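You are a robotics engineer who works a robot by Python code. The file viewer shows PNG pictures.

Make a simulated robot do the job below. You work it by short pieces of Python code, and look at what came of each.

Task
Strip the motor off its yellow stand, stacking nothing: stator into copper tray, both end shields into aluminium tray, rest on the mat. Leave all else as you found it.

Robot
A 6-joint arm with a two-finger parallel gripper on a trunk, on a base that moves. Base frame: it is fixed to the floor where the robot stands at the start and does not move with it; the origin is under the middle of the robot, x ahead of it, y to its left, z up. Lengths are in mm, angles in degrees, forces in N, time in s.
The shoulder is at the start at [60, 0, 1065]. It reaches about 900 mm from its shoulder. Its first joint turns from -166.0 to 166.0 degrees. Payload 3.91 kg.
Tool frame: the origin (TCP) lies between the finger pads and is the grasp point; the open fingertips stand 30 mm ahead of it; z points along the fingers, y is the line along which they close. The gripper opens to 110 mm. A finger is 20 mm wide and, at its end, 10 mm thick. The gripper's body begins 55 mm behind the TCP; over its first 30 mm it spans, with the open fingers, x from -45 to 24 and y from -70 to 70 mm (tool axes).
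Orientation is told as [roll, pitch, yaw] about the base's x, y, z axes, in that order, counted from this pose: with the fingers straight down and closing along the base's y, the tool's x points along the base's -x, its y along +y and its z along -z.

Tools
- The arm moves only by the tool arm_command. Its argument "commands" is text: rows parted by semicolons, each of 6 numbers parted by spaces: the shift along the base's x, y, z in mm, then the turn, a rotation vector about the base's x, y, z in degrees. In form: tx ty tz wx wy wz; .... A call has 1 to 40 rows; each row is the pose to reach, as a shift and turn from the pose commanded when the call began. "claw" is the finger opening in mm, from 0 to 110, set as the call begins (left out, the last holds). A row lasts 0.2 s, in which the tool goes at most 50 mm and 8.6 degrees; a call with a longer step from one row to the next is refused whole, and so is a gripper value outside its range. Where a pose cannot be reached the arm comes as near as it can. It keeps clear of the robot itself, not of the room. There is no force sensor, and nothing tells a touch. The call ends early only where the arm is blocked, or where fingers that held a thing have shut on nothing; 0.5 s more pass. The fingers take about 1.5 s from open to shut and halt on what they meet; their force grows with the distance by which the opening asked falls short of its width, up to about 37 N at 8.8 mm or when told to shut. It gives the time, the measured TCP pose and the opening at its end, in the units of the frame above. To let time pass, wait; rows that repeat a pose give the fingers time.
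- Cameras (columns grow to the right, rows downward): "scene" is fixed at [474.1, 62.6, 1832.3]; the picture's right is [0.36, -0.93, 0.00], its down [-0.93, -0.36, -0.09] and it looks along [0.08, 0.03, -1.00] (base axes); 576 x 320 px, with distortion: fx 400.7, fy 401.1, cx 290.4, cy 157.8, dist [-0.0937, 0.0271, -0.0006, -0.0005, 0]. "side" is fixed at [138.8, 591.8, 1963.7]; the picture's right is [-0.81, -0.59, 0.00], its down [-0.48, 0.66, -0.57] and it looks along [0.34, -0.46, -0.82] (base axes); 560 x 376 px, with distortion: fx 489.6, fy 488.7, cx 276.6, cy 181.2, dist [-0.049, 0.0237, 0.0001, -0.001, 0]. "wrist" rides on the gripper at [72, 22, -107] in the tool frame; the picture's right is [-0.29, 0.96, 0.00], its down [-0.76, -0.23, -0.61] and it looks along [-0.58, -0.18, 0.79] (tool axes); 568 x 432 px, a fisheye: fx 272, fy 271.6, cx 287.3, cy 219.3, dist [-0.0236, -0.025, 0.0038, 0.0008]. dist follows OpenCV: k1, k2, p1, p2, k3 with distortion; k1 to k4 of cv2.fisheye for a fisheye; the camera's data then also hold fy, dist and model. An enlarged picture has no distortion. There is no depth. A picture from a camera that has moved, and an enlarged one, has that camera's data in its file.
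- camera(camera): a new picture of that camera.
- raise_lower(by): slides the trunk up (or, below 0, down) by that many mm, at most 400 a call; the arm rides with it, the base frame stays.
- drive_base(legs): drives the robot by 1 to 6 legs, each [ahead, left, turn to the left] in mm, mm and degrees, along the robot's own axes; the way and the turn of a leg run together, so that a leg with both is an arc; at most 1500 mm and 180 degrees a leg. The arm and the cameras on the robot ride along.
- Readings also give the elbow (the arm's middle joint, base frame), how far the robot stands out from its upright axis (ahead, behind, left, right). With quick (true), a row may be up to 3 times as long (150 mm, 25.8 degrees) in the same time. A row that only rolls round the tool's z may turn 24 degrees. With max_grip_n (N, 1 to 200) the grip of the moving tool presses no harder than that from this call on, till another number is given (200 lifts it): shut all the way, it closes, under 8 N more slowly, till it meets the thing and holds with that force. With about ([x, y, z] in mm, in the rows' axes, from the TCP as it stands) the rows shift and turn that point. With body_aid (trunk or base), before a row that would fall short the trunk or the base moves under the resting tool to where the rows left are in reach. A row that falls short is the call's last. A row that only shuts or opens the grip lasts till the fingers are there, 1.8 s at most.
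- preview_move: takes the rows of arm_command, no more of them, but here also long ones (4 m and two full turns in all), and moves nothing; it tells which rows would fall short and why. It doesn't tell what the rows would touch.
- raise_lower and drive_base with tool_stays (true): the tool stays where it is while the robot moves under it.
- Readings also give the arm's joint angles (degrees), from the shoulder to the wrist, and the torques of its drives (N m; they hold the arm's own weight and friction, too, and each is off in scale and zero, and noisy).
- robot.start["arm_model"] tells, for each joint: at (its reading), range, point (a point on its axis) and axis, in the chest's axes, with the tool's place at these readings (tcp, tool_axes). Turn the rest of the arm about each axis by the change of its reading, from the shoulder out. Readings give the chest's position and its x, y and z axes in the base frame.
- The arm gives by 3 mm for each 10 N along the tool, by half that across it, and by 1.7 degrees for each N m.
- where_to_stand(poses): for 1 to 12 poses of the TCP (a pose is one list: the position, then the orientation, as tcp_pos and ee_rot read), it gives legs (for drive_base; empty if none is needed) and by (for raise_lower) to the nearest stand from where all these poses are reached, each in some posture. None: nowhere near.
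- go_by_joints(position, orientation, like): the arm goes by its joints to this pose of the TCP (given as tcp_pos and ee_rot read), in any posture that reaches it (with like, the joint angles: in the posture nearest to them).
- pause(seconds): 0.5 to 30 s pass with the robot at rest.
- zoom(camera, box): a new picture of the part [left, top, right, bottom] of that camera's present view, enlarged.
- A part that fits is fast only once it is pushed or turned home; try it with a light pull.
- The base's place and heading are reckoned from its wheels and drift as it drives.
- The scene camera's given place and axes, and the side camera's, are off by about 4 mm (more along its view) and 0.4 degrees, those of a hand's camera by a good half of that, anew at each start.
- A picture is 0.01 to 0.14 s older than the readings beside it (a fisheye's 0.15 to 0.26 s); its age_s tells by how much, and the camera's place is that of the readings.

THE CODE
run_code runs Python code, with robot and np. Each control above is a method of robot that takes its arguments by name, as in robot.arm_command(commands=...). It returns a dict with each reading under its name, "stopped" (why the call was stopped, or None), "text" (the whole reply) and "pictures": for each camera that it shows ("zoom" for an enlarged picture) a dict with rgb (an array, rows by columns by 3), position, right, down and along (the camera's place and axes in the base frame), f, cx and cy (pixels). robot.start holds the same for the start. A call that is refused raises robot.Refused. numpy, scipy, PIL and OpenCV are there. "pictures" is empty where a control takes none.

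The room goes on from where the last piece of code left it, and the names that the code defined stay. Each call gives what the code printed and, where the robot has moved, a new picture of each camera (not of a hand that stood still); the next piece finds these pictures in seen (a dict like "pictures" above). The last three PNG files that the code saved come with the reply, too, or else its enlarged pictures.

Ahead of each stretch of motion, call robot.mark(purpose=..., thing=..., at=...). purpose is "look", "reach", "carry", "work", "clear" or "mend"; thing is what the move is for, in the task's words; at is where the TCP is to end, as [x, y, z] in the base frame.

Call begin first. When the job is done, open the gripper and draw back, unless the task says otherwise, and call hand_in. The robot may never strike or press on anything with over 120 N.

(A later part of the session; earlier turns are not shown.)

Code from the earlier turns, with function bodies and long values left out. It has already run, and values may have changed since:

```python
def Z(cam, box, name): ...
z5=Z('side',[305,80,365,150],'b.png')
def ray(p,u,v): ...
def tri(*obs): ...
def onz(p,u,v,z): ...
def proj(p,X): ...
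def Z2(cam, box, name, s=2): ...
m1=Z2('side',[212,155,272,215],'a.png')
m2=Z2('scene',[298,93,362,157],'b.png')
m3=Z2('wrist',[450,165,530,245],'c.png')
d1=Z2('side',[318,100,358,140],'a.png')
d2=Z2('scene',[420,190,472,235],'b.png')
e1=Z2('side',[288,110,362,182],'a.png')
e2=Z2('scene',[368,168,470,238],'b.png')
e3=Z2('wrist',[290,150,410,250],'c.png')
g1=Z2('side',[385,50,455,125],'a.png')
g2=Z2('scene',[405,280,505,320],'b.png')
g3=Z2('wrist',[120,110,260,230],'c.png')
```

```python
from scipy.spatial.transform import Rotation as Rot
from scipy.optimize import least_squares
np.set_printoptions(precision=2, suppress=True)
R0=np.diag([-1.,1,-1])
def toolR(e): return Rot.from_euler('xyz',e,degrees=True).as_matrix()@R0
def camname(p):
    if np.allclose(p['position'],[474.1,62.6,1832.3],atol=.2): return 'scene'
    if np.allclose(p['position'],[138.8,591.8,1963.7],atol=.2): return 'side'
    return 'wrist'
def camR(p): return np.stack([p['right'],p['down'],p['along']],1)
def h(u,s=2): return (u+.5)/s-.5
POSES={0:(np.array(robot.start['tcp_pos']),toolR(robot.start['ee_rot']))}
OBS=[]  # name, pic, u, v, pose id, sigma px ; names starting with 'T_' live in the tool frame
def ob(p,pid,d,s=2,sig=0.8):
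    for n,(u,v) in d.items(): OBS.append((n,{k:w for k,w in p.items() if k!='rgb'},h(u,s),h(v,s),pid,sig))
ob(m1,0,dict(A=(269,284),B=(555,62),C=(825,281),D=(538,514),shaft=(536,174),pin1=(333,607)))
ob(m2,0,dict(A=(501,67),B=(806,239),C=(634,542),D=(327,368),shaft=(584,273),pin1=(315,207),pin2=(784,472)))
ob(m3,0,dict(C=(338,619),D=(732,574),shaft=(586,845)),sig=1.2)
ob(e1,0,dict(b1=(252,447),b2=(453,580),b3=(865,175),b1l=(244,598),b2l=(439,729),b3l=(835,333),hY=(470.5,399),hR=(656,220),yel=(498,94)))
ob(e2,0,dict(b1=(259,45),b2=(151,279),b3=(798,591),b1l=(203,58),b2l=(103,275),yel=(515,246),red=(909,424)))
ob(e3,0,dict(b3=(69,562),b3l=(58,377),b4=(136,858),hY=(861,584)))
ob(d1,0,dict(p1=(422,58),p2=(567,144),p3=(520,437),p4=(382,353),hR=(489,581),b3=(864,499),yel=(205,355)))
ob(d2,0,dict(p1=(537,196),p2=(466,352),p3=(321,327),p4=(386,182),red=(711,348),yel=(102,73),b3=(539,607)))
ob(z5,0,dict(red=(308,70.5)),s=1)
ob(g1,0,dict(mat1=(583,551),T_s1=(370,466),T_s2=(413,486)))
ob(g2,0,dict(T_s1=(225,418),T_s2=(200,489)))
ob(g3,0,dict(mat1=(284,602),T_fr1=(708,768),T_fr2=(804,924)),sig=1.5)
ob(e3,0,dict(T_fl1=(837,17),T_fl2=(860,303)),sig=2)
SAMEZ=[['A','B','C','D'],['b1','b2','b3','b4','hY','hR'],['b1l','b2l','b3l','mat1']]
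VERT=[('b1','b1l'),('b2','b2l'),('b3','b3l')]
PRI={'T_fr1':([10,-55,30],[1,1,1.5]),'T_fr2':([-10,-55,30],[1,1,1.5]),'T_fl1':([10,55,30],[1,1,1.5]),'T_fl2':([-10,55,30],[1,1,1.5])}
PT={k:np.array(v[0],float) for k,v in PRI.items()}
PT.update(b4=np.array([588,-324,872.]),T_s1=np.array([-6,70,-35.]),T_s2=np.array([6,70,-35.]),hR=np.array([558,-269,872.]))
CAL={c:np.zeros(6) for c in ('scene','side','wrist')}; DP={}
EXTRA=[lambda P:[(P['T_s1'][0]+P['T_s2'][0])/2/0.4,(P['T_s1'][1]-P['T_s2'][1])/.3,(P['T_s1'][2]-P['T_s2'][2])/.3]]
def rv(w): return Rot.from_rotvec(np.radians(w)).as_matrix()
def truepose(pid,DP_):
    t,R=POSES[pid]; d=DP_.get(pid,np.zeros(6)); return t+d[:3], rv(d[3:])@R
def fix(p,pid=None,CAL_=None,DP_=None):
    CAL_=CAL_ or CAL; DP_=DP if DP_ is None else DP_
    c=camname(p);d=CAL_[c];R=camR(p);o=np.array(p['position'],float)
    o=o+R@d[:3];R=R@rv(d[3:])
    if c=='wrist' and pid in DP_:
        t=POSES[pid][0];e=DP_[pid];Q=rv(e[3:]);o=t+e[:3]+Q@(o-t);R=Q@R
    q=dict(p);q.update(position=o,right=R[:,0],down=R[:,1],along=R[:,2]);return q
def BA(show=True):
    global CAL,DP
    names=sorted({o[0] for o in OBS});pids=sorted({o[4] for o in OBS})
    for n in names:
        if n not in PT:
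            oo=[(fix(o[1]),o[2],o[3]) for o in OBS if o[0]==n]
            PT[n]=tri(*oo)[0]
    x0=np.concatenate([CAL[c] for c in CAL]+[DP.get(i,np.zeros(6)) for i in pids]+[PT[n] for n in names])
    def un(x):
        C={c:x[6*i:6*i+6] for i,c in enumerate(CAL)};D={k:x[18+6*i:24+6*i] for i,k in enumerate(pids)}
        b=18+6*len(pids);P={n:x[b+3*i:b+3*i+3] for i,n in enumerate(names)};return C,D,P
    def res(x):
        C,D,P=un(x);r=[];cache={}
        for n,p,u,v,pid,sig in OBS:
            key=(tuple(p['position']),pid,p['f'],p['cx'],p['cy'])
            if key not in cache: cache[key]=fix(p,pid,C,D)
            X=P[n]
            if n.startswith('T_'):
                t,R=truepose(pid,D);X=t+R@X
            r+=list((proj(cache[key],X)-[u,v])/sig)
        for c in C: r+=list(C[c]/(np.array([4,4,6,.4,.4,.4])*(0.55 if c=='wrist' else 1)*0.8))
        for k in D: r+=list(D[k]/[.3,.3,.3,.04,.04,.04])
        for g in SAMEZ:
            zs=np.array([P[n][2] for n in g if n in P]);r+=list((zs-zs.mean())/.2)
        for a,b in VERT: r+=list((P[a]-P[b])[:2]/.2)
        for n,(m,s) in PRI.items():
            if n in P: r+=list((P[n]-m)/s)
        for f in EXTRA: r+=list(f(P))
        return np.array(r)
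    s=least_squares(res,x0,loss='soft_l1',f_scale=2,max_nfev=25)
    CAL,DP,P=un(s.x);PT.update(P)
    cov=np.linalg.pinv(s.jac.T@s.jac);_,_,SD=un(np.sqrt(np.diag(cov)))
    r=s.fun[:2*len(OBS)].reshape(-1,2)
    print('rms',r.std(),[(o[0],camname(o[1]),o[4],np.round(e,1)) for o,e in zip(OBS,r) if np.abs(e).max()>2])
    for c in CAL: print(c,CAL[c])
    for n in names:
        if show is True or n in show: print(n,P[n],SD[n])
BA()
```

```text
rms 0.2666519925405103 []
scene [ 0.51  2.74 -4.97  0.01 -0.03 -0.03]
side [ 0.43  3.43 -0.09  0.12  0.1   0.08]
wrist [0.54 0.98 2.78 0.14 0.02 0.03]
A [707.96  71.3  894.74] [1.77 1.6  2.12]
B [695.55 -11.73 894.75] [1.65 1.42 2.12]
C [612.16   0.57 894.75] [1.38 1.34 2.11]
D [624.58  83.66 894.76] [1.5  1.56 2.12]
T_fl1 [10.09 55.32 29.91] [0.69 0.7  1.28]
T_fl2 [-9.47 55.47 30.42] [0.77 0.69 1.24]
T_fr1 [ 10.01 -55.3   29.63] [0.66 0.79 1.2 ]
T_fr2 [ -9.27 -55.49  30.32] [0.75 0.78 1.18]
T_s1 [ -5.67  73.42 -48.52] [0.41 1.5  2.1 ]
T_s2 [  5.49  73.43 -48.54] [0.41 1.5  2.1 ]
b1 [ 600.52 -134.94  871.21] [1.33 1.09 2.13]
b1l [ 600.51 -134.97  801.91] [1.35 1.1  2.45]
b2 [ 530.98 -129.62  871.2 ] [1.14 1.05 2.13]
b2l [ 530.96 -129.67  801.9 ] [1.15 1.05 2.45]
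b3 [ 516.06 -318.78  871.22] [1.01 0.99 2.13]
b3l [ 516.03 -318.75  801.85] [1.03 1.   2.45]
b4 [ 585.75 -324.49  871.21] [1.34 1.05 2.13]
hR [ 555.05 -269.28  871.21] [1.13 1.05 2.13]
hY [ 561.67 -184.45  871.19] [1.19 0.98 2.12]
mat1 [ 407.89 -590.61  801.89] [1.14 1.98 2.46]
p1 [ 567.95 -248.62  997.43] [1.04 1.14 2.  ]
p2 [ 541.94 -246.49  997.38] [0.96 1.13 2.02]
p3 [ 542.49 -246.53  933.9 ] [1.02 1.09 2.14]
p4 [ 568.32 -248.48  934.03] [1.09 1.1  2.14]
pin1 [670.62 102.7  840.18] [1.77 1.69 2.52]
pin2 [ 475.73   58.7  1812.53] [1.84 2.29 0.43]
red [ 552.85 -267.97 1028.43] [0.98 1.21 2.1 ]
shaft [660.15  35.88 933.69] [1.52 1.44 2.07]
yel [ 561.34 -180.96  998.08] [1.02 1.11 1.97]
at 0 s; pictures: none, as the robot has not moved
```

```python
OBS[:]=[o for o in OBS if o[0]!='pin2']; PT.pop('pin2')
CMD={'p':np.array(robot.start['tcp_pos'],float),'R':Rot.identity()}
LAST=robot.start; PID=0
def E(e):
    if np.isscalar(e): e=[0,0,e]
    return e if isinstance(e,Rot) else Rot.from_euler('xyz',e,degrees=True)
def plan(wps,rot=None,v=40,blend=30,acc=14,rspan=(0,1),vend=None):
    pts=[CMD['p']]+[np.array(w,float) for w in wps]
    path=[pts[0]]
    for i in range(1,len(pts)-1):
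        a,b,c=pts[i-1],pts[i],pts[i+1]
        la,lc=np.linalg.norm(b-a),np.linalg.norm(c-b)
        r=min(blend,la*(0.5 if i>1 else .9),lc*(0.5 if i<len(pts)-2 else .9))
        p0=b+(a-b)/la*r;p2=b+(c-b)/lc*r
        for t in np.linspace(0,1,12): path.append((1-t)**2*p0+2*t*(1-t)*b+t*t*p2)
    path.append(pts[-1]);path=np.array(path)
    s=np.r_[0,np.cumsum(np.linalg.norm(np.diff(path,axis=0),axis=1))];L=s[-1]
    w=np.zeros(3) if rot is None else np.degrees((E(rot)*CMD['R'].inv()).as_rotvec())
    for n in range(1,41):
        k=np.arange(n)+.5
        sp=np.minimum(v,np.minimum(acc*(k+.3),acc*(n-k+.1)))
        if sp.sum()<L: continue
        f=np.cumsum(sp)/sp.sum()
        g=np.clip((f-rspan[0])/(rspan[1]-rspan[0]),0,1)
        if np.diff(np.r_[0,g]).max()*np.linalg.norm(w)<=8.3: break
    else: raise ValueError('too long')
    rows=[]
    for fi,gi in zip(f,g):
        p=np.array([np.interp(fi*L,s,path[:,j]) for j in range(3)]) if L>0 else pts[-1]
        rows.append(np.r_[p-CMD['p'],w*gi])
    return rows
def txt(rows): return '; '.join(' '.join('%.2f'%x for x in r) for r in rows)
def after(r):
    global LAST,PID
    LAST=r;PID+=1;POSES[PID]=(np.array(r['tcp_pos']),toolR(r['ee_rot']))
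    print('PID',PID,'t',r['time'],'cmd',CMD['p'],'tcp',r['tcp_pos'],r['ee_rot'],'grip',r['grip_width'],'stopped',r['stopped'])
    print('   q',r['joint angles'],'tau',r['joint torques'],'chest',r['chest position'])
def run(rows,**kw):
    r=robot.arm_command(commands=txt(rows),**kw)
    CMD['p']=CMD['p']+np.round(rows[-1][:3],2);CMD['R']=Rot.from_rotvec(np.radians(np.round(rows[-1][3:],2)))*CMD['R']
    after(r)
    if r['stopped'] or 'short' in r['text']: print(r['text'])
    return r
def move(wps,rot=None,v=40,blend=30,acc=14,rspan=(0,1),**kw):
    if np.ndim(wps)==1: wps=[wps]
    return run(plan(wps,rot,v,blend,acc,rspan),**kw)
def grip(c,**kw): return run([np.zeros(6)],claw=c,**kw)
for P_ in ([708,71,1100],[708,71,1060],[880,100,860],[700,250,860],[880,100,1000]):
    print(P_,robot.preview_move(commands=txt([np.r_[np.array(P_)-CMD['p'],0,0,-4.5]]))['text'])
robot.mark(purpose='reach',thing='power screwdriver',at=[553.3,-268.1,980])
r=move([[500,-274,1100],[553.3,-268.1,1072]],rot=-4.5,claw=70)
```

```text
[708, 71, 1100] every row is in reach
[708, 71, 1060] every row is in reach
[880, 100, 860] would fall short: row 1 (row 1: joint 3 at its end (1 is at the shoulder); short by 162.0 mm and 1.0 degrees; no clear posture reaches the last pose from here; it does with the base 200.0 mm ahead and 0.0 to the left; with body_aid the robot looks for a place from which the rows are in reach)
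[700, 250, 860] every row is in reach
[880, 100, 1000] would fall short: row 1 (row 1: joint 3 at its end (1 is at the shoulder); short by 179.0 mm and 1.0 degrees; no clear posture reaches the last pose from here; it does with the base 200.0 mm ahead and 0.0 to the left; with body_aid the robot looks for a place from which the rows are in reach)
PID 1 t 2.7 cmd [ 553.3 -268.1 1072. ] tcp [551.8, -268.8, 1071.4] [-0.2, -0.1, -4.2] grip 69.9 stopped None
   q [28.7, 43.5, 0.0, 53.7, -0.1, 82.6, -24.4] tau [0.52, -19.34, -0.05, -6.96, -0.01, 0.0, -0.03] chest [0.1, -0.5, 1064.5]
at 3 s; pictures: scene, wrist, side
```

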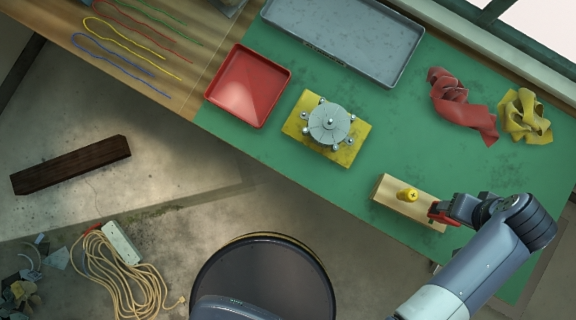

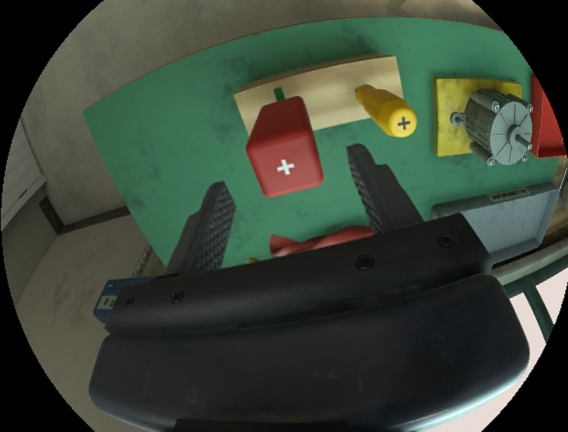

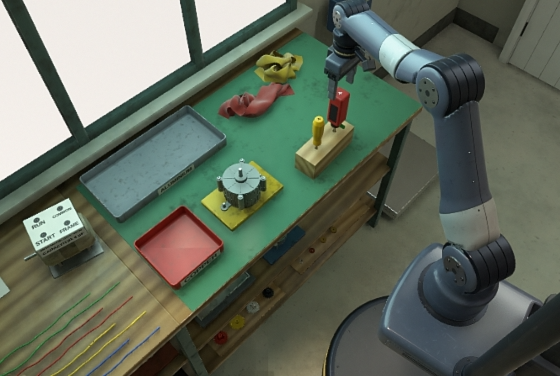

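```python
w1a=Z2('wrist',[225,45,425,205],'a.png')
w1b=Z2('wrist',[435,75,545,175],'b.png')
w1c=Z2('side',[310,40,380,110],'c.png')
for p in (w1a,w1b,w1c):
    q=fix(p); t,R=POSES[PID]
    print({n:tuple(np.round(proj(q,(t+R@X) if n.startswith('T_') else X)*2+.5).astype(int).tolist()) for n,X in PT.items() if (lambda u:0<u[0]<p['rgb'].shape[1] and 0<u[1]<p['rgb'].shape[0])(proj(q,(t+R@X) if n.startswith('T_') else X))})
t,R=POSES[1];print(R.T@(w1a['position']-t),R.T@camR(w1a))
t,R=POSES[0];print(R.T@(e3['position']-t),R.T@camR(e3))
print(LAST['text'])
```

```text
{'T_fl1': (756, 721), 'T_fl2': (768, 867), 'b4': (183, 790), 'hR': (331, 602), 'b1': (912, 576), 'b1l': (818, 517), 'b2': (913, 233), 'b2l': (805, 230), 'b3': (78, 519), 'b3l': (120, 469), 'hY': (679, 491), 'p1': (479, 833), 'p2': (443, 677), 'p3': (418, 578), 'p4': (449, 706), 'red': (337, 878), 'yel': (907, 640)}
{'T_fl1': (105, 1050), 'T_fl2': (111, 1122), 'A': (661, 1047), 'B': (470, 1083), 'C': (544, 895), 'D': (780, 841), 'b1': (183, 978), 'b1l': (136, 949), 'b2': (183, 808), 'b2l': (130, 807), 'hY': (67, 936), 'pin1': (652, 921), 'shaft': (701, 1000), 'yel': (180, 1010)}
{'T_fr1': (680, 431), 'T_fr2': (618, 398), 'T_fl1': (420, 675), 'T_fl2': (355, 639), 'T_s1': (350, 448), 'T_s2': (389, 470), 'p1': (405, 677), 'p2': (487, 726), 'red': (509, 570)}
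[  71.76   20.91 -108.  ] [[-0.29 -0.76 -0.58]
 [ 0.96 -0.23 -0.18]
 [-0.   -0.61  0.79]]
[  73.1   21.1 -106. ] [[-0.29 -0.76 -0.58]
 [ 0.96 -0.23 -0.18]
 [ 0.   -0.61  0.79]]
time: 2.7
tcp_pos: [551.8, -268.8, 1071.4]
ee_rot: [-0.2, -0.1, -4.2]
grip_width: 69.9
joint angles: [28.7, 43.5, 0.0, 53.7, -0.1, 82.6, -24.4]
joint torques: [0.52, -19.34, -0.05, -6.96, -0.01, 0.0, -0.03]
elbow: [261.8, -112.9, 1348.0]
joints allow a turn about the tool's z of: [190.0, -140.0]
trunk travel left (down, up): [-505.0, 85.0]
robot x, y, heading: [-2.0, 0.1, -0.3]
stands out: [603.0, 296.0, 296.0, 326.0]
chest position: [0.1, -0.5, 1064.5]
chest axes: [[1.0, 0.0, -0.0008], [0.0, 1.0, 0.0002], [0.0008, -0.0002, 1.0]]
at 3 s; pictures: a.png, b.png, c.png
```

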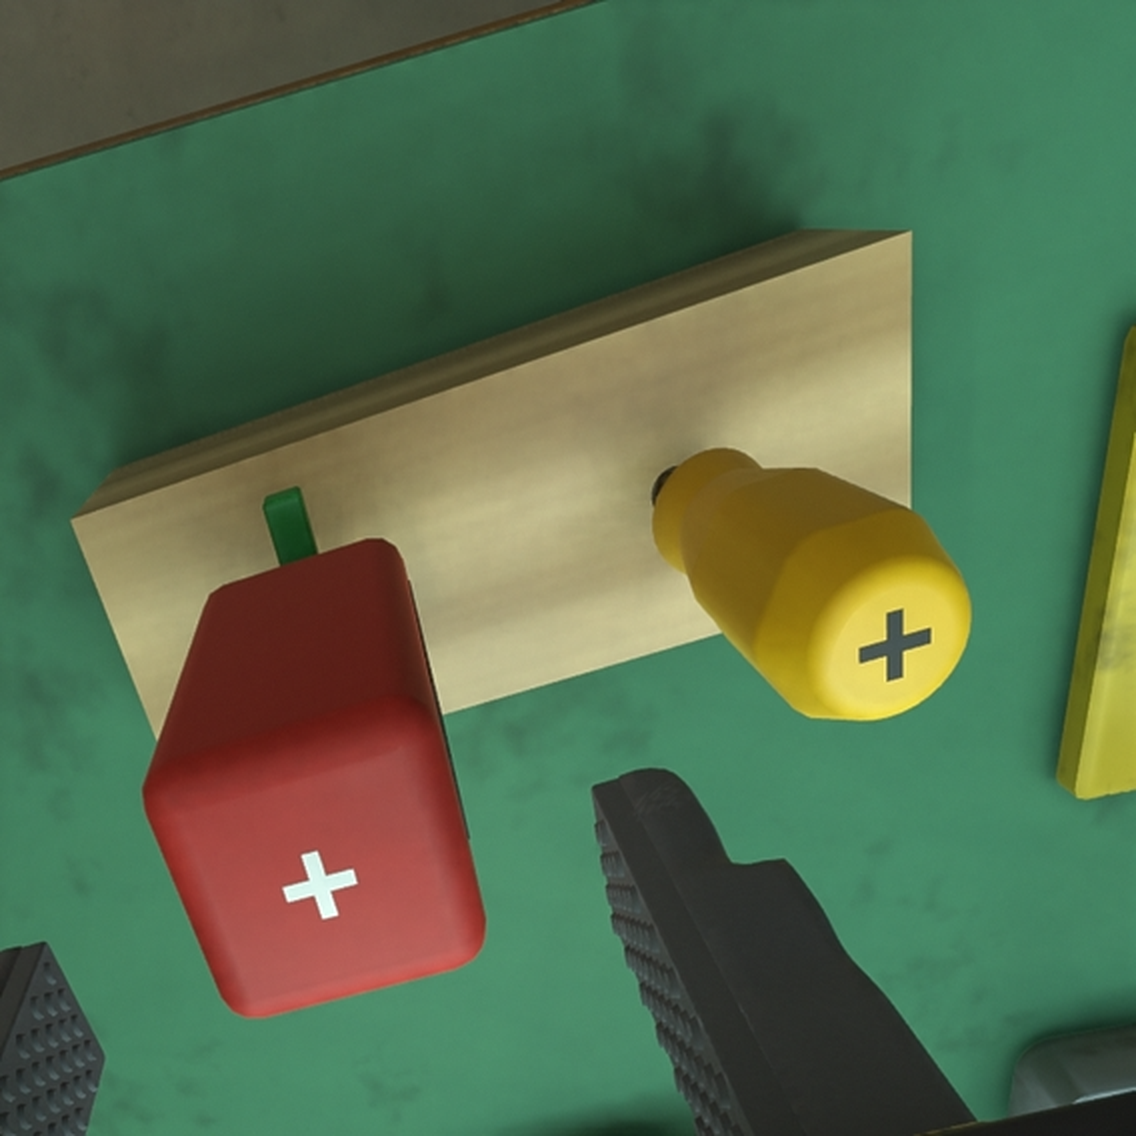

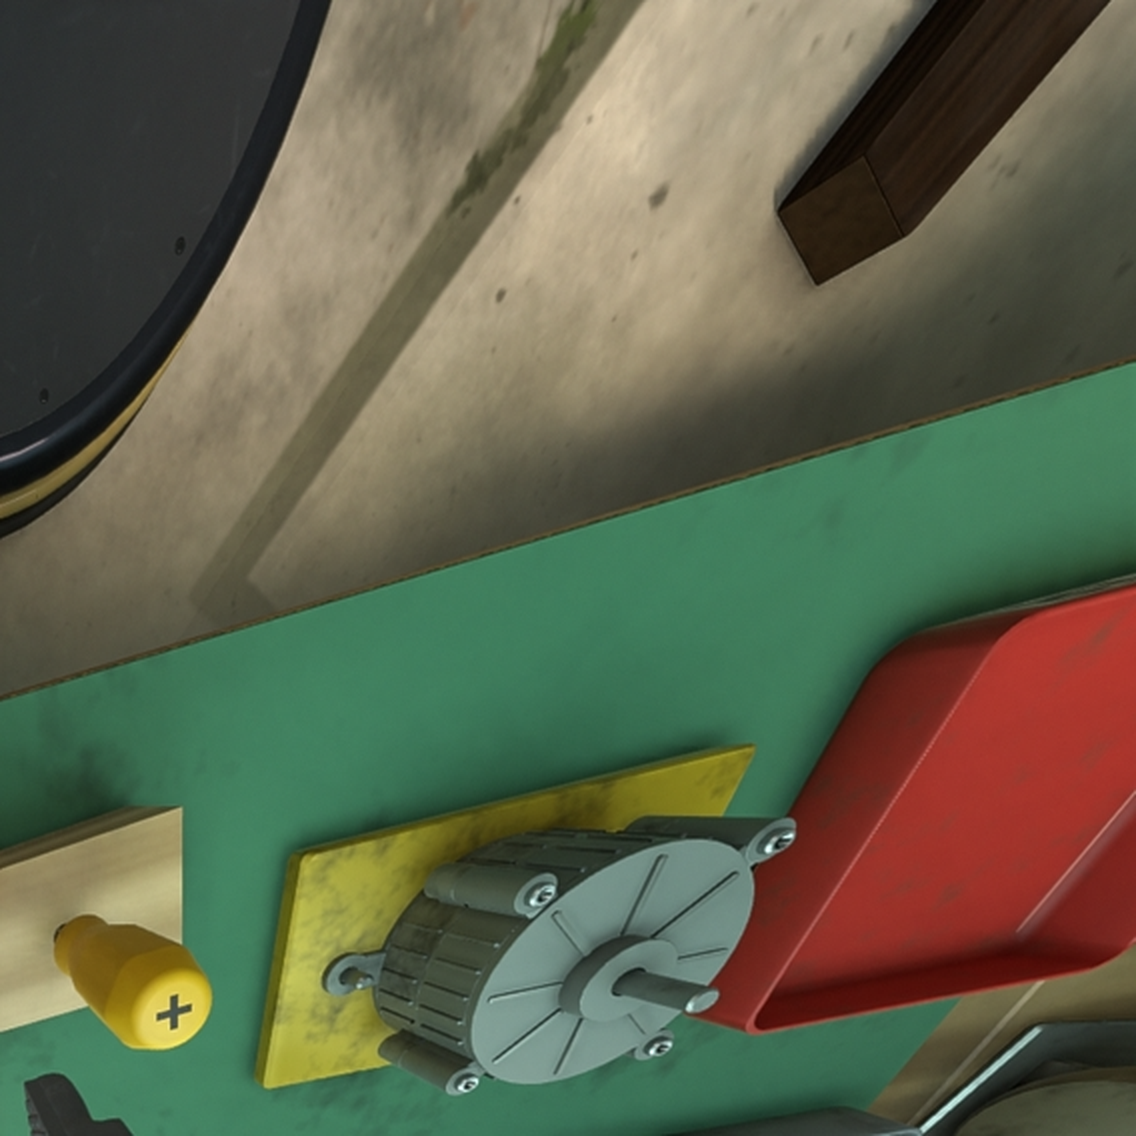

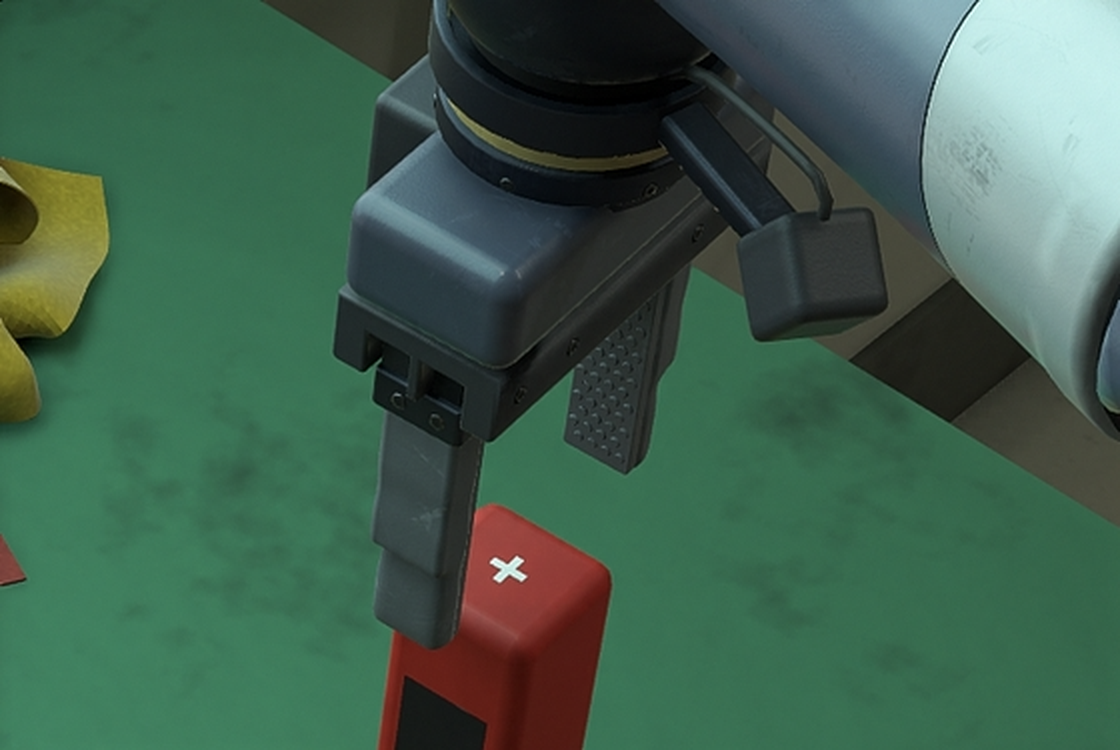

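```python
RCT=R0.T@camR(e3); u_,_,vt=np.linalg.svd(RCT); RCT=u_@vt; PCT=np.array([72,22,-107.])
def pose_from(p):
    R=camR(p)@RCT.T; return np.array(p['position'])-R@PCT,R
WID={0:110,1:69.9}
POSES[0]=pose_from(e3);POSES[1]=pose_from(w1a)
def foff(n,pid):
    w=(WID[pid]-110)/2
    return np.array([0,w,0]) if n[:4] in('T_fl','T_s1','T_s2') else np.array([0,-w,0]) if n[:4]=='T_fr' else np.zeros(3)
def BA(show=True):
    global CAL,DP
    names=sorted({o[0] for o in OBS});pids=sorted({o[4] for o in OBS})
    for n in names:
        if n not in PT:
            oo=[(fix(o[1]),o[2],o[3]) for o in OBS if o[0]==n]
            PT[n]=tri(*oo)[0]
    x0=np.concatenate([CAL[c] for c in CAL]+[DP.get(i,np.zeros(6)) for i in pids]+[PT[n] for n in names])
    def un(x):
        C={c:x[6*i:6*i+6] for i,c in enumerate(CAL)};D={k:x[18+6*i:24+6*i] for i,k in enumerate(pids)}
        b=18+6*len(pids);P={n:x[b+3*i:b+3*i+3] for i,n in enumerate(names)};return C,D,P
    cams=list(CAL)
    ci=np.array([cams.index(camname(o[1])) for o in OBS]);pi=np.array([pids.index(o[4]) for o in OBS]);ni=np.array([names.index(o[0]) for o in OBS])
    Rc=np.array([camR(o[1]) for o in OBS]);oc=np.array([o[1]['position'] for o in OBS],float)
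    isT=np.array([o[0].startswith('T_') for o in OBS]);off=np.array([foff(o[0],o[4]) for o in OBS])
    tt=np.array([POSES[o[4]][0] for o in OBS]);Rt=np.array([POSES[o[4]][1] for o in OBS])
    ff=np.array([o[1]['f'] for o in OBS]);uv=np.array([[o[2]-o[1]['cx'],o[3]-o[1]['cy']] for o in OBS]);sg=np.array([o[5] for o in OBS])
    isW=ci==2;mv=lambda A,b:np.einsum('nij,nj->ni',A,b)
    def res(x):
        C,D,P=un(x);Ca=x[:18].reshape(3,6);Da=x[18:18+6*len(pids)].reshape(-1,6);X=x[18+6*len(pids):].reshape(-1,3)[ni]
        Q=rv(Da[:,3:])[pi];e=Da[pi,:3]
        o=oc+mv(Rc,Ca[ci,:3]);R=Rc@rv(Ca[:,3:])[ci]
        o=np.where(isW[:,None],tt+e+mv(Q,o-tt),o);R=np.where(isW[:,None,None],Q@R,R)
        X=np.where(isT[:,None],tt+e+mv(Q@Rt,X+off),X)
        c=mv(R.transpose(0,2,1),X-o)
        r=list(((ff[:,None]*c[:,:2]/c[:,2:]-uv)/sg[:,None]).ravel())
        for c in C: r+=list(C[c]/(np.array([4,4,6,.4,.4,.4])*(0.55 if c=='wrist' else 1)*0.8))
        for k in D: r+=list(D[k]/[.7,.7,.7,.12,.12,.12])
        for g in SAMEZ:
            zs=np.array([P[n][2] for n in g if n in P]);r+=list((zs-zs.mean())/.2)
        for a,b in VERT: r+=list((P[a]-P[b])[:2]/.2)
        for n,(m,s) in PRI.items():
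            if n in P: r+=list((P[n]-m)/s)
        for f in EXTRA: r+=list(f(P))
        return np.array(r)
    s=least_squares(res,x0,loss='soft_l1',f_scale=2,max_nfev=40)
    CAL,DP,P=un(s.x);PT.update(P)
    cov=np.linalg.pinv(s.jac.T@s.jac);_,_,SD=un(np.sqrt(np.diag(cov)))
    r=s.fun[:2*len(OBS)].reshape(-1,2)
    print('rms',r.std(),[(o[0],camname(o[1]),o[4],np.round(e,1)) for o,e in zip(OBS,r) if np.abs(e).max()>2])
    for c in CAL: print(c,CAL[c])
    for k in pids[-4:]:
        t,R=truepose(k,DP);print('pose',k,DP[k],t,Rot.from_matrix(R@R0.T).as_euler('xyz',degrees=True),'true-cmd',t-CMDS[k])
    for n in names:
        if show is True or n in show: print(n,P[n],SD[n])
CMDS={0:np.array(robot.start['tcp_pos']),1:CMD['p'].copy()}
def after(r):
    global LAST,PID
    LAST=r;PID+=1
    p=r['pictures'].get('wrist') or robot.camera(camera='wrist')['pictures']['wrist']
    POSES[PID]=pose_from(p);WID[PID]=r['grip_width'];CMDS[PID]=CMD['p'].copy()
    t,R=POSES[PID]
    print('PID',PID,'t',r['time'],'cmd',CMD['p'],'tcp',r['tcp_pos'],r['ee_rot'],'cam-tcp',t,Rot.from_matrix(R@R0.T).as_euler('xyz',degrees=True),'grip',r['grip_width'],'stopped',r['stopped'])
    print('   q',r['joint angles'],'tau',r['joint torques'],'chest',r['chest position'])
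ob(w1a,1,dict(b2=(912,231),b3=(71,519),red=(320,885),yel=(895,645)))
ob(w1a,1,dict(T_fl1=(592,787),T_fr1=(46,943),T_fr2=(105,1056),b2l=(802,229),b3l=(115,470)),sig=1.5)
ob(w1b,1,dict(A=(659,1046),B=(467,1083),C=(542,894),D=(779,840),shaft=(703,1000),b2=(182,807),b1=(182,979),yel=(174,1012)),sig=1)
ob(w1c,1,dict(T_s1=(398,401),T_s2=(436,422),red=(508,570),T_fr1=(627,474),T_fr2=(564,440)),sig=1)
BA()
```

```text
rms 0.30980572644224075 []
scene [ 4.06  3.29 -5.51 -0.04 -0.14  0.07]
side [1.43 3.89 1.04 0.19 0.14 0.14]
wrist [-0.14 -0.05  2.55  0.05 -0.07  0.08]
pose 0 [ 0.2  -0.29  0.56  0.01  0.08 -0.01] [ 368.8  -292.09 1113.85] [ 0.01  0.08 -0.01] true-cmd [-0.9  -1.19 -0.45]
pose 1 [ 0.    0.45 -0.53  0.   -0.05 -0.05] [ 552.02 -269.35 1071.89] [-0.11 -0.19 -4.3 ] true-cmd [-1.28 -1.25 -0.11]
A [707.17  68.93 894.98] [1.42 1.36 1.66]
B [694.66 -14.06 895.01] [1.3  1.22 1.66]
C [611.3   -1.56 895.04] [1.13 1.17 1.65]
D [623.84  81.44 895.02] [1.25 1.33 1.66]
T_fl1 [ 9.69 55.75 29.75] [0.64 0.63 1.21]
T_fl2 [-9.75 55.72 29.94] [0.75 0.66 1.21]
T_fr1 [  9.74 -55.44  29.52] [0.58 0.71 1.1 ]
T_fr2 [ -9.52 -55.57  30.07] [0.62 0.7  1.07]
T_s1 [ -5.63  71.83 -47.81] [0.38 0.94 1.25]
T_s2 [  5.53  71.84 -47.84] [0.38 0.94 1.25]
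b1 [ 599.26 -136.67  872.45] [1.05 1.01 1.57]
b1l [ 599.24 -136.69  803.23] [1.07 1.02 1.81]
b2 [ 529.8  -131.14  872.47] [0.93 0.97 1.57]
b2l [ 529.79 -131.25  803.22] [0.95 0.99 1.81]
b3 [ 514.62 -320.14  872.46] [0.84 0.97 1.56]
b3l [ 514.62 -320.11  803.18] [0.87 0.99 1.8 ]
b4 [ 584.09 -325.91  872.45] [1.1  1.02 1.58]
hR [ 553.64 -270.74  872.45] [0.92 1.02 1.58]
hY [ 560.29 -186.17  872.4 ] [0.97 0.95 1.57]
mat1 [ 406.33 -591.63  803.21] [1.14 1.83 1.82]
p1 [ 566.84 -250.73  997.67] [0.81 0.95 1.45]
p2 [ 540.86 -248.61  997.56] [0.77 0.94 1.43]
p3 [ 541.29 -248.4   934.47] [0.83 0.97 1.58]
p4 [ 567.09 -250.35  934.66] [0.87 0.99 1.6 ]
pin1 [669.72 100.53 840.93] [1.47 1.45 2.11]
red [ 551.86 -270.45 1028.03] [0.75 0.84 1.31]
shaft [659.21  33.72 934.26] [1.23 1.24 1.61]
yel [ 560.35 -183.18  998.11] [0.79 0.86 1.3 ]
at 3 s; pictures: none, as the robot has not moved
```

```python
r=move([553.4,-269.1,980],rot=-4.7,v=30)
r=grip(0)
GRASP=CMD['p'].copy()
w2a=Z2('wrist',[215,60,375,220],'a.png')
w2b=Z2('side',[305,85,375,150],'b.png')
```

```text
PID 2 t 4.2 cmd [ 553.4 -269.1  980. ] tcp [552.0, -269.0, 979.2] [-0.1, 0.1, -4.7] cam-tcp [ 551.09 -270.1   978.23] [-0.08 -0.08 -4.7 ] grip 69.9 stopped None
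   q [28.7, 48.7, 0.0, 61.2, -0.1, 70.0, -24.0] tau [0.36, -20.01, -0.03, -6.58, -0.05, -0.04, -0.01] chest [1.8, -0.6, 1064.2]
PID 3 t 5.4 cmd [ 553.4 -269.1  980. ] tcp [552.2, -269.0, 979.7] [-0.1, 0.3, -4.7] cam-tcp [ 551.34 -269.2   979.85] [-0.08  0.15 -4.74] grip 41.7 stopped None
   q [28.7, 48.7, 0.0, 61.0, -0.2, 70.3, -23.9] tau [-0.28, -20.52, -0.08, -6.58, 0.08, -0.02, 0.03] chest [1.9, -0.6, 1064.1]
at 5 s; pictures: scene, wrist, side, a.png, b.png
```

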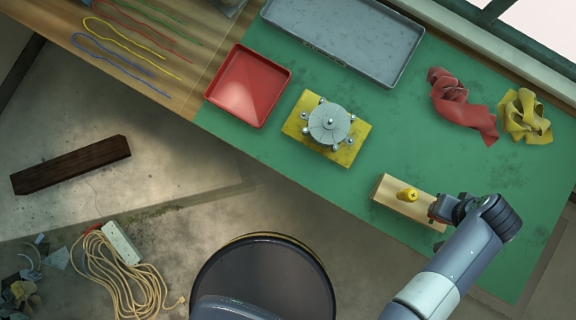

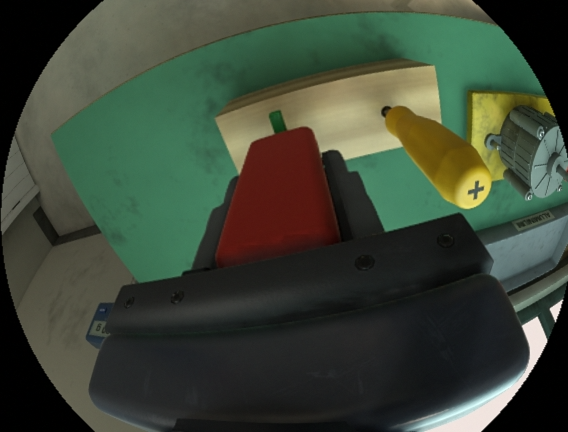

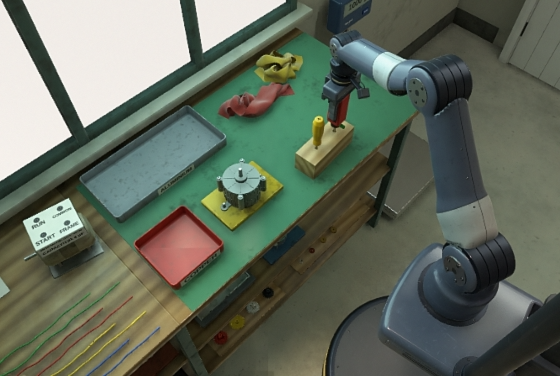

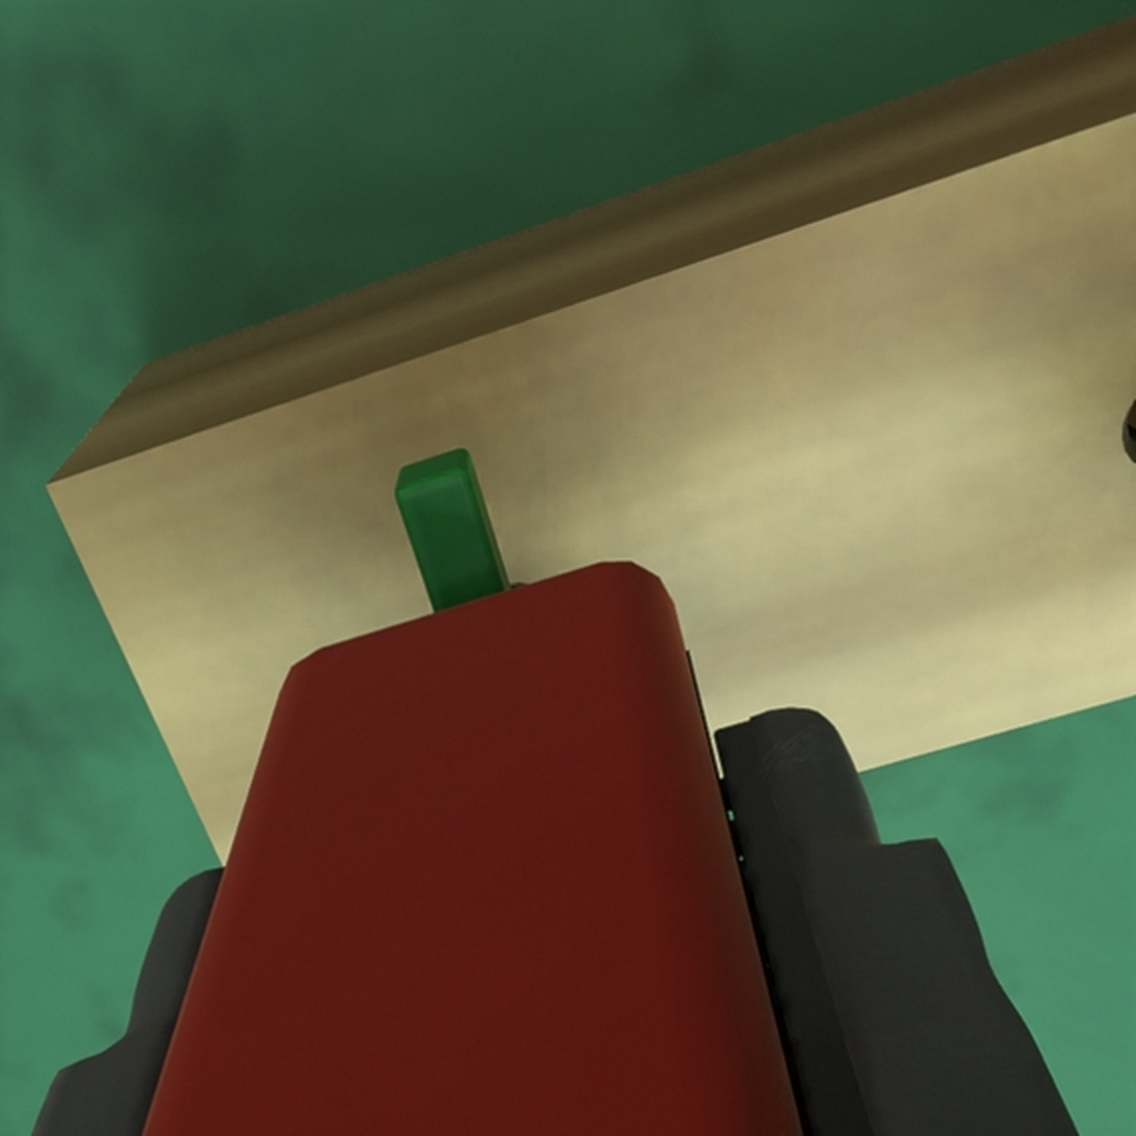

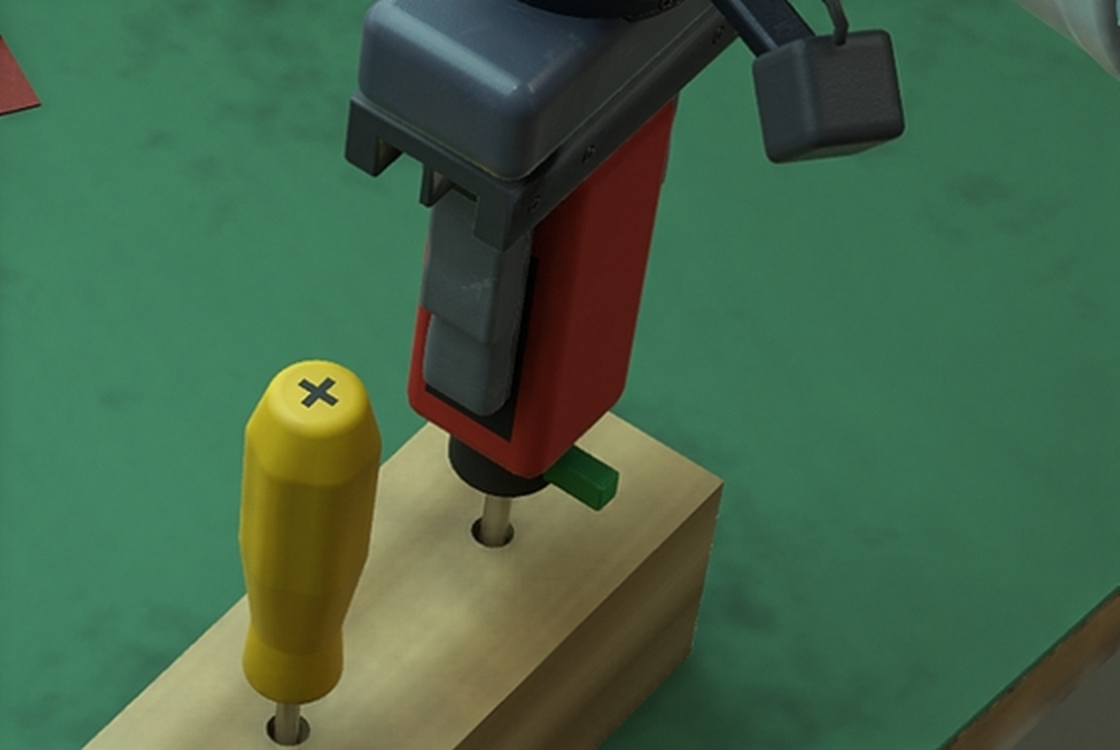

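```python
robot.mark(purpose='carry',thing='power screwdriver',at=[612,-1,1080])
r=move([553.4,-269.1,1105],v=35)
w3a=Z2('wrist',[250,90,310,150],'a.png')
w3b=Z2('side',[305,75,375,140],'b.png')
w3c=Z2('scene',[410,185,490,235],'c.png')
```

```text
PID 4 t 7.1 cmd [ 553.4 -269.1 1105. ] tcp [552.0, -270.7, 1105.5] [0.0, 0.2, -4.7] cam-tcp [ 551.62 -270.86 1105.88] [ 0.19  0.04 -4.69] grip 41.7 stopped None
   q [28.8, 42.8, 0.0, 49.0, 0.0, 88.2, -24.1] tau [0.65, -20.37, -0.01, -8.62, 0.0, 0.17, -0.04] chest [1.9, -0.7, 1064.1]
at 7 s; pictures: scene, wrist, side, a.png, b.png, c.png
```

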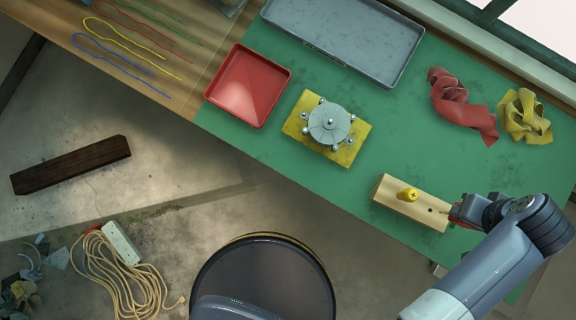

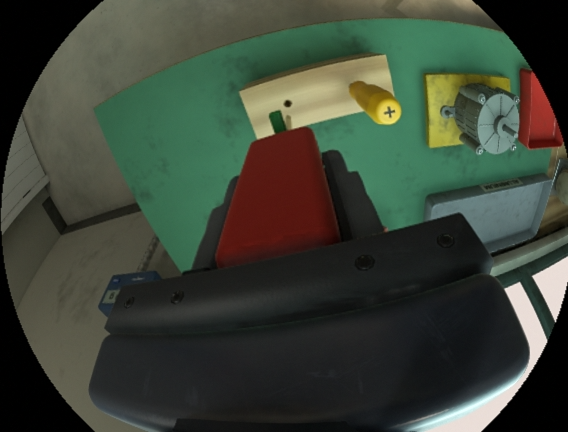

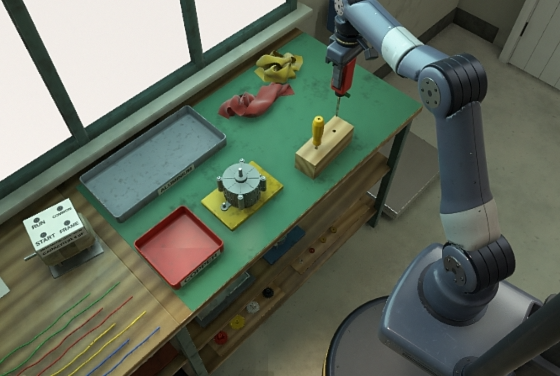

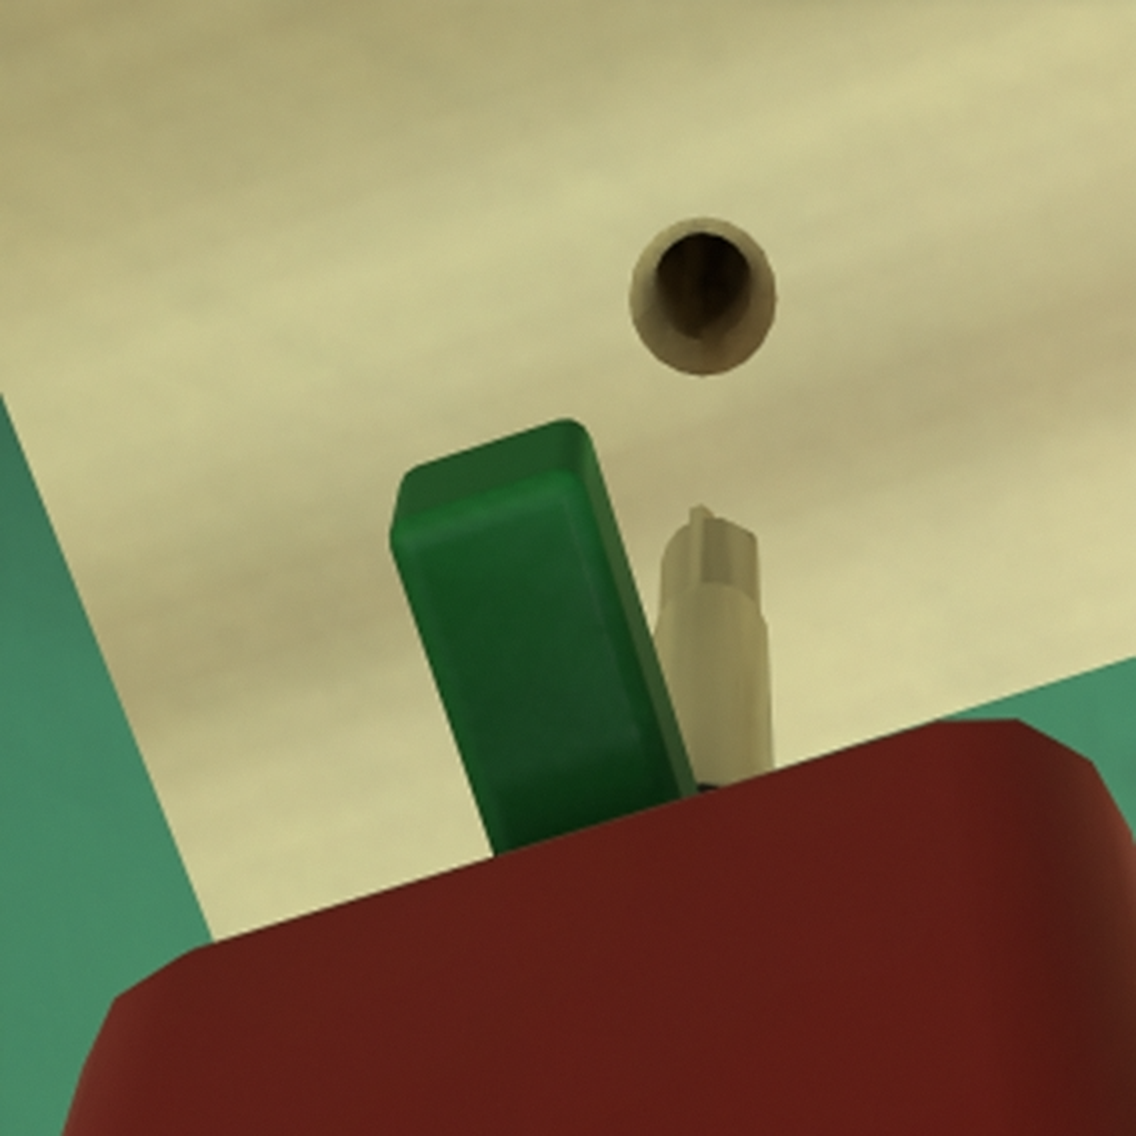

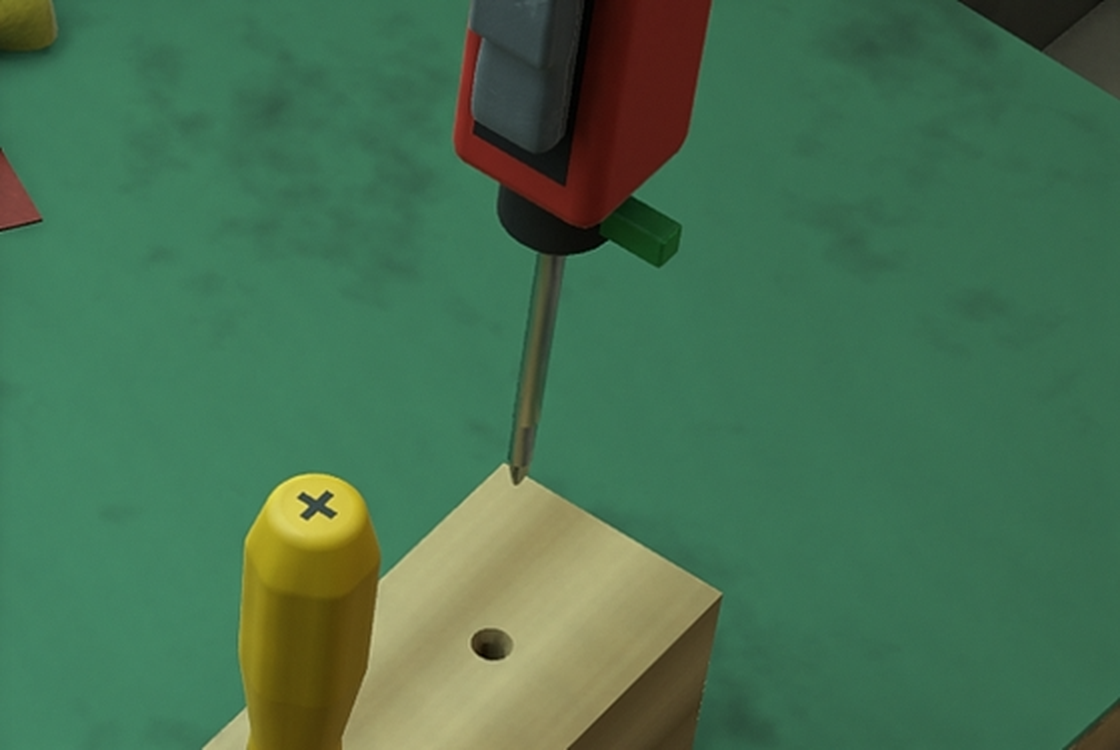

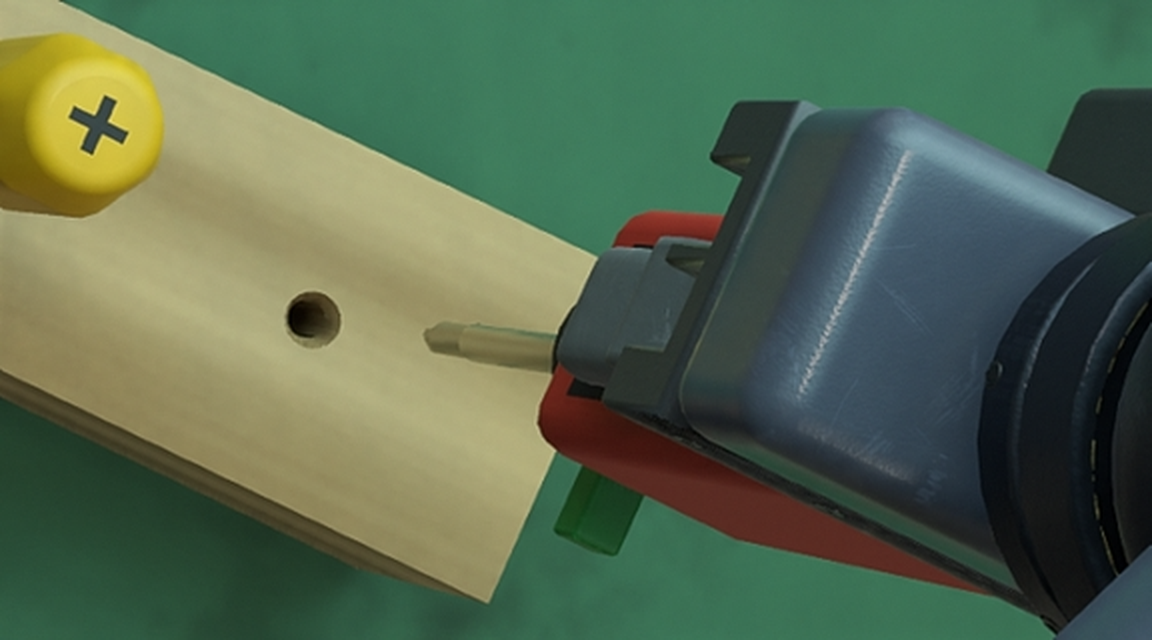

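```python
w3d=Z2('wrist',[230,45,410,150],'a.png')
w3e=Z2('wrist',[465,85,530,160],'b.png')
def pred(p,pid=None):
    pid=PID if pid is None else pid
    q=fix(p,pid); t,R=truepose(pid,DP);o={}
    for n,X in PT.items():
        u=proj(q,(t+R@(X+foff(n,pid))) if n.startswith('T_') else X)
        if 0<u[0]<p['rgb'].shape[1] and 0<u[1]<p['rgb'].shape[0]: o[n]=tuple(np.round(u*2+.5).astype(int).tolist())
    print(o)
pred(w3d);pred(w3e)
X,e=tri((fix(w3b),h(516),h(484)),(fix(w3c),h(426),h(336)));print(X,e)
t,R=POSES[4];PT['T_tip']=R.T@(X-t);print(PT['T_tip']);pred(w3a)
```

```text
{'T_fr1': (136, 1082), 'T_fl1': (510, 976), 'T_fl2': (546, 1128), 'b4': (188, 898), 'hR': (343, 695), 'b1': (949, 662), 'b1l': (857, 606), 'b2': (939, 304), 'b2l': (837, 303), 'b3': (78, 610), 'b3l': (118, 562), 'hY': (703, 575), 'p1': (489, 910), 'p2': (450, 750), 'p3': (429, 662), 'p4': (462, 795), 'red': (344, 943), 'yel': (907, 708)}
{'A': (562, 844), 'B': (153, 928), 'C': (286, 515), 'D': (780, 397), 'pin1': (551, 572), 'shaft': (619, 734)}
[ 553.42 -269.68  934.42] [0.03 0.03]
[ -1.8    0.76 171.46]
{'b4': (207, 924), 'hR': (700, 280), 'p2': (1040, 456), 'p3': (975, 174), 'p4': (1081, 600), 'red': (704, 1069), 'T_tip': (718, 507)}
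at 7 s; pictures: a.png, b.png
```

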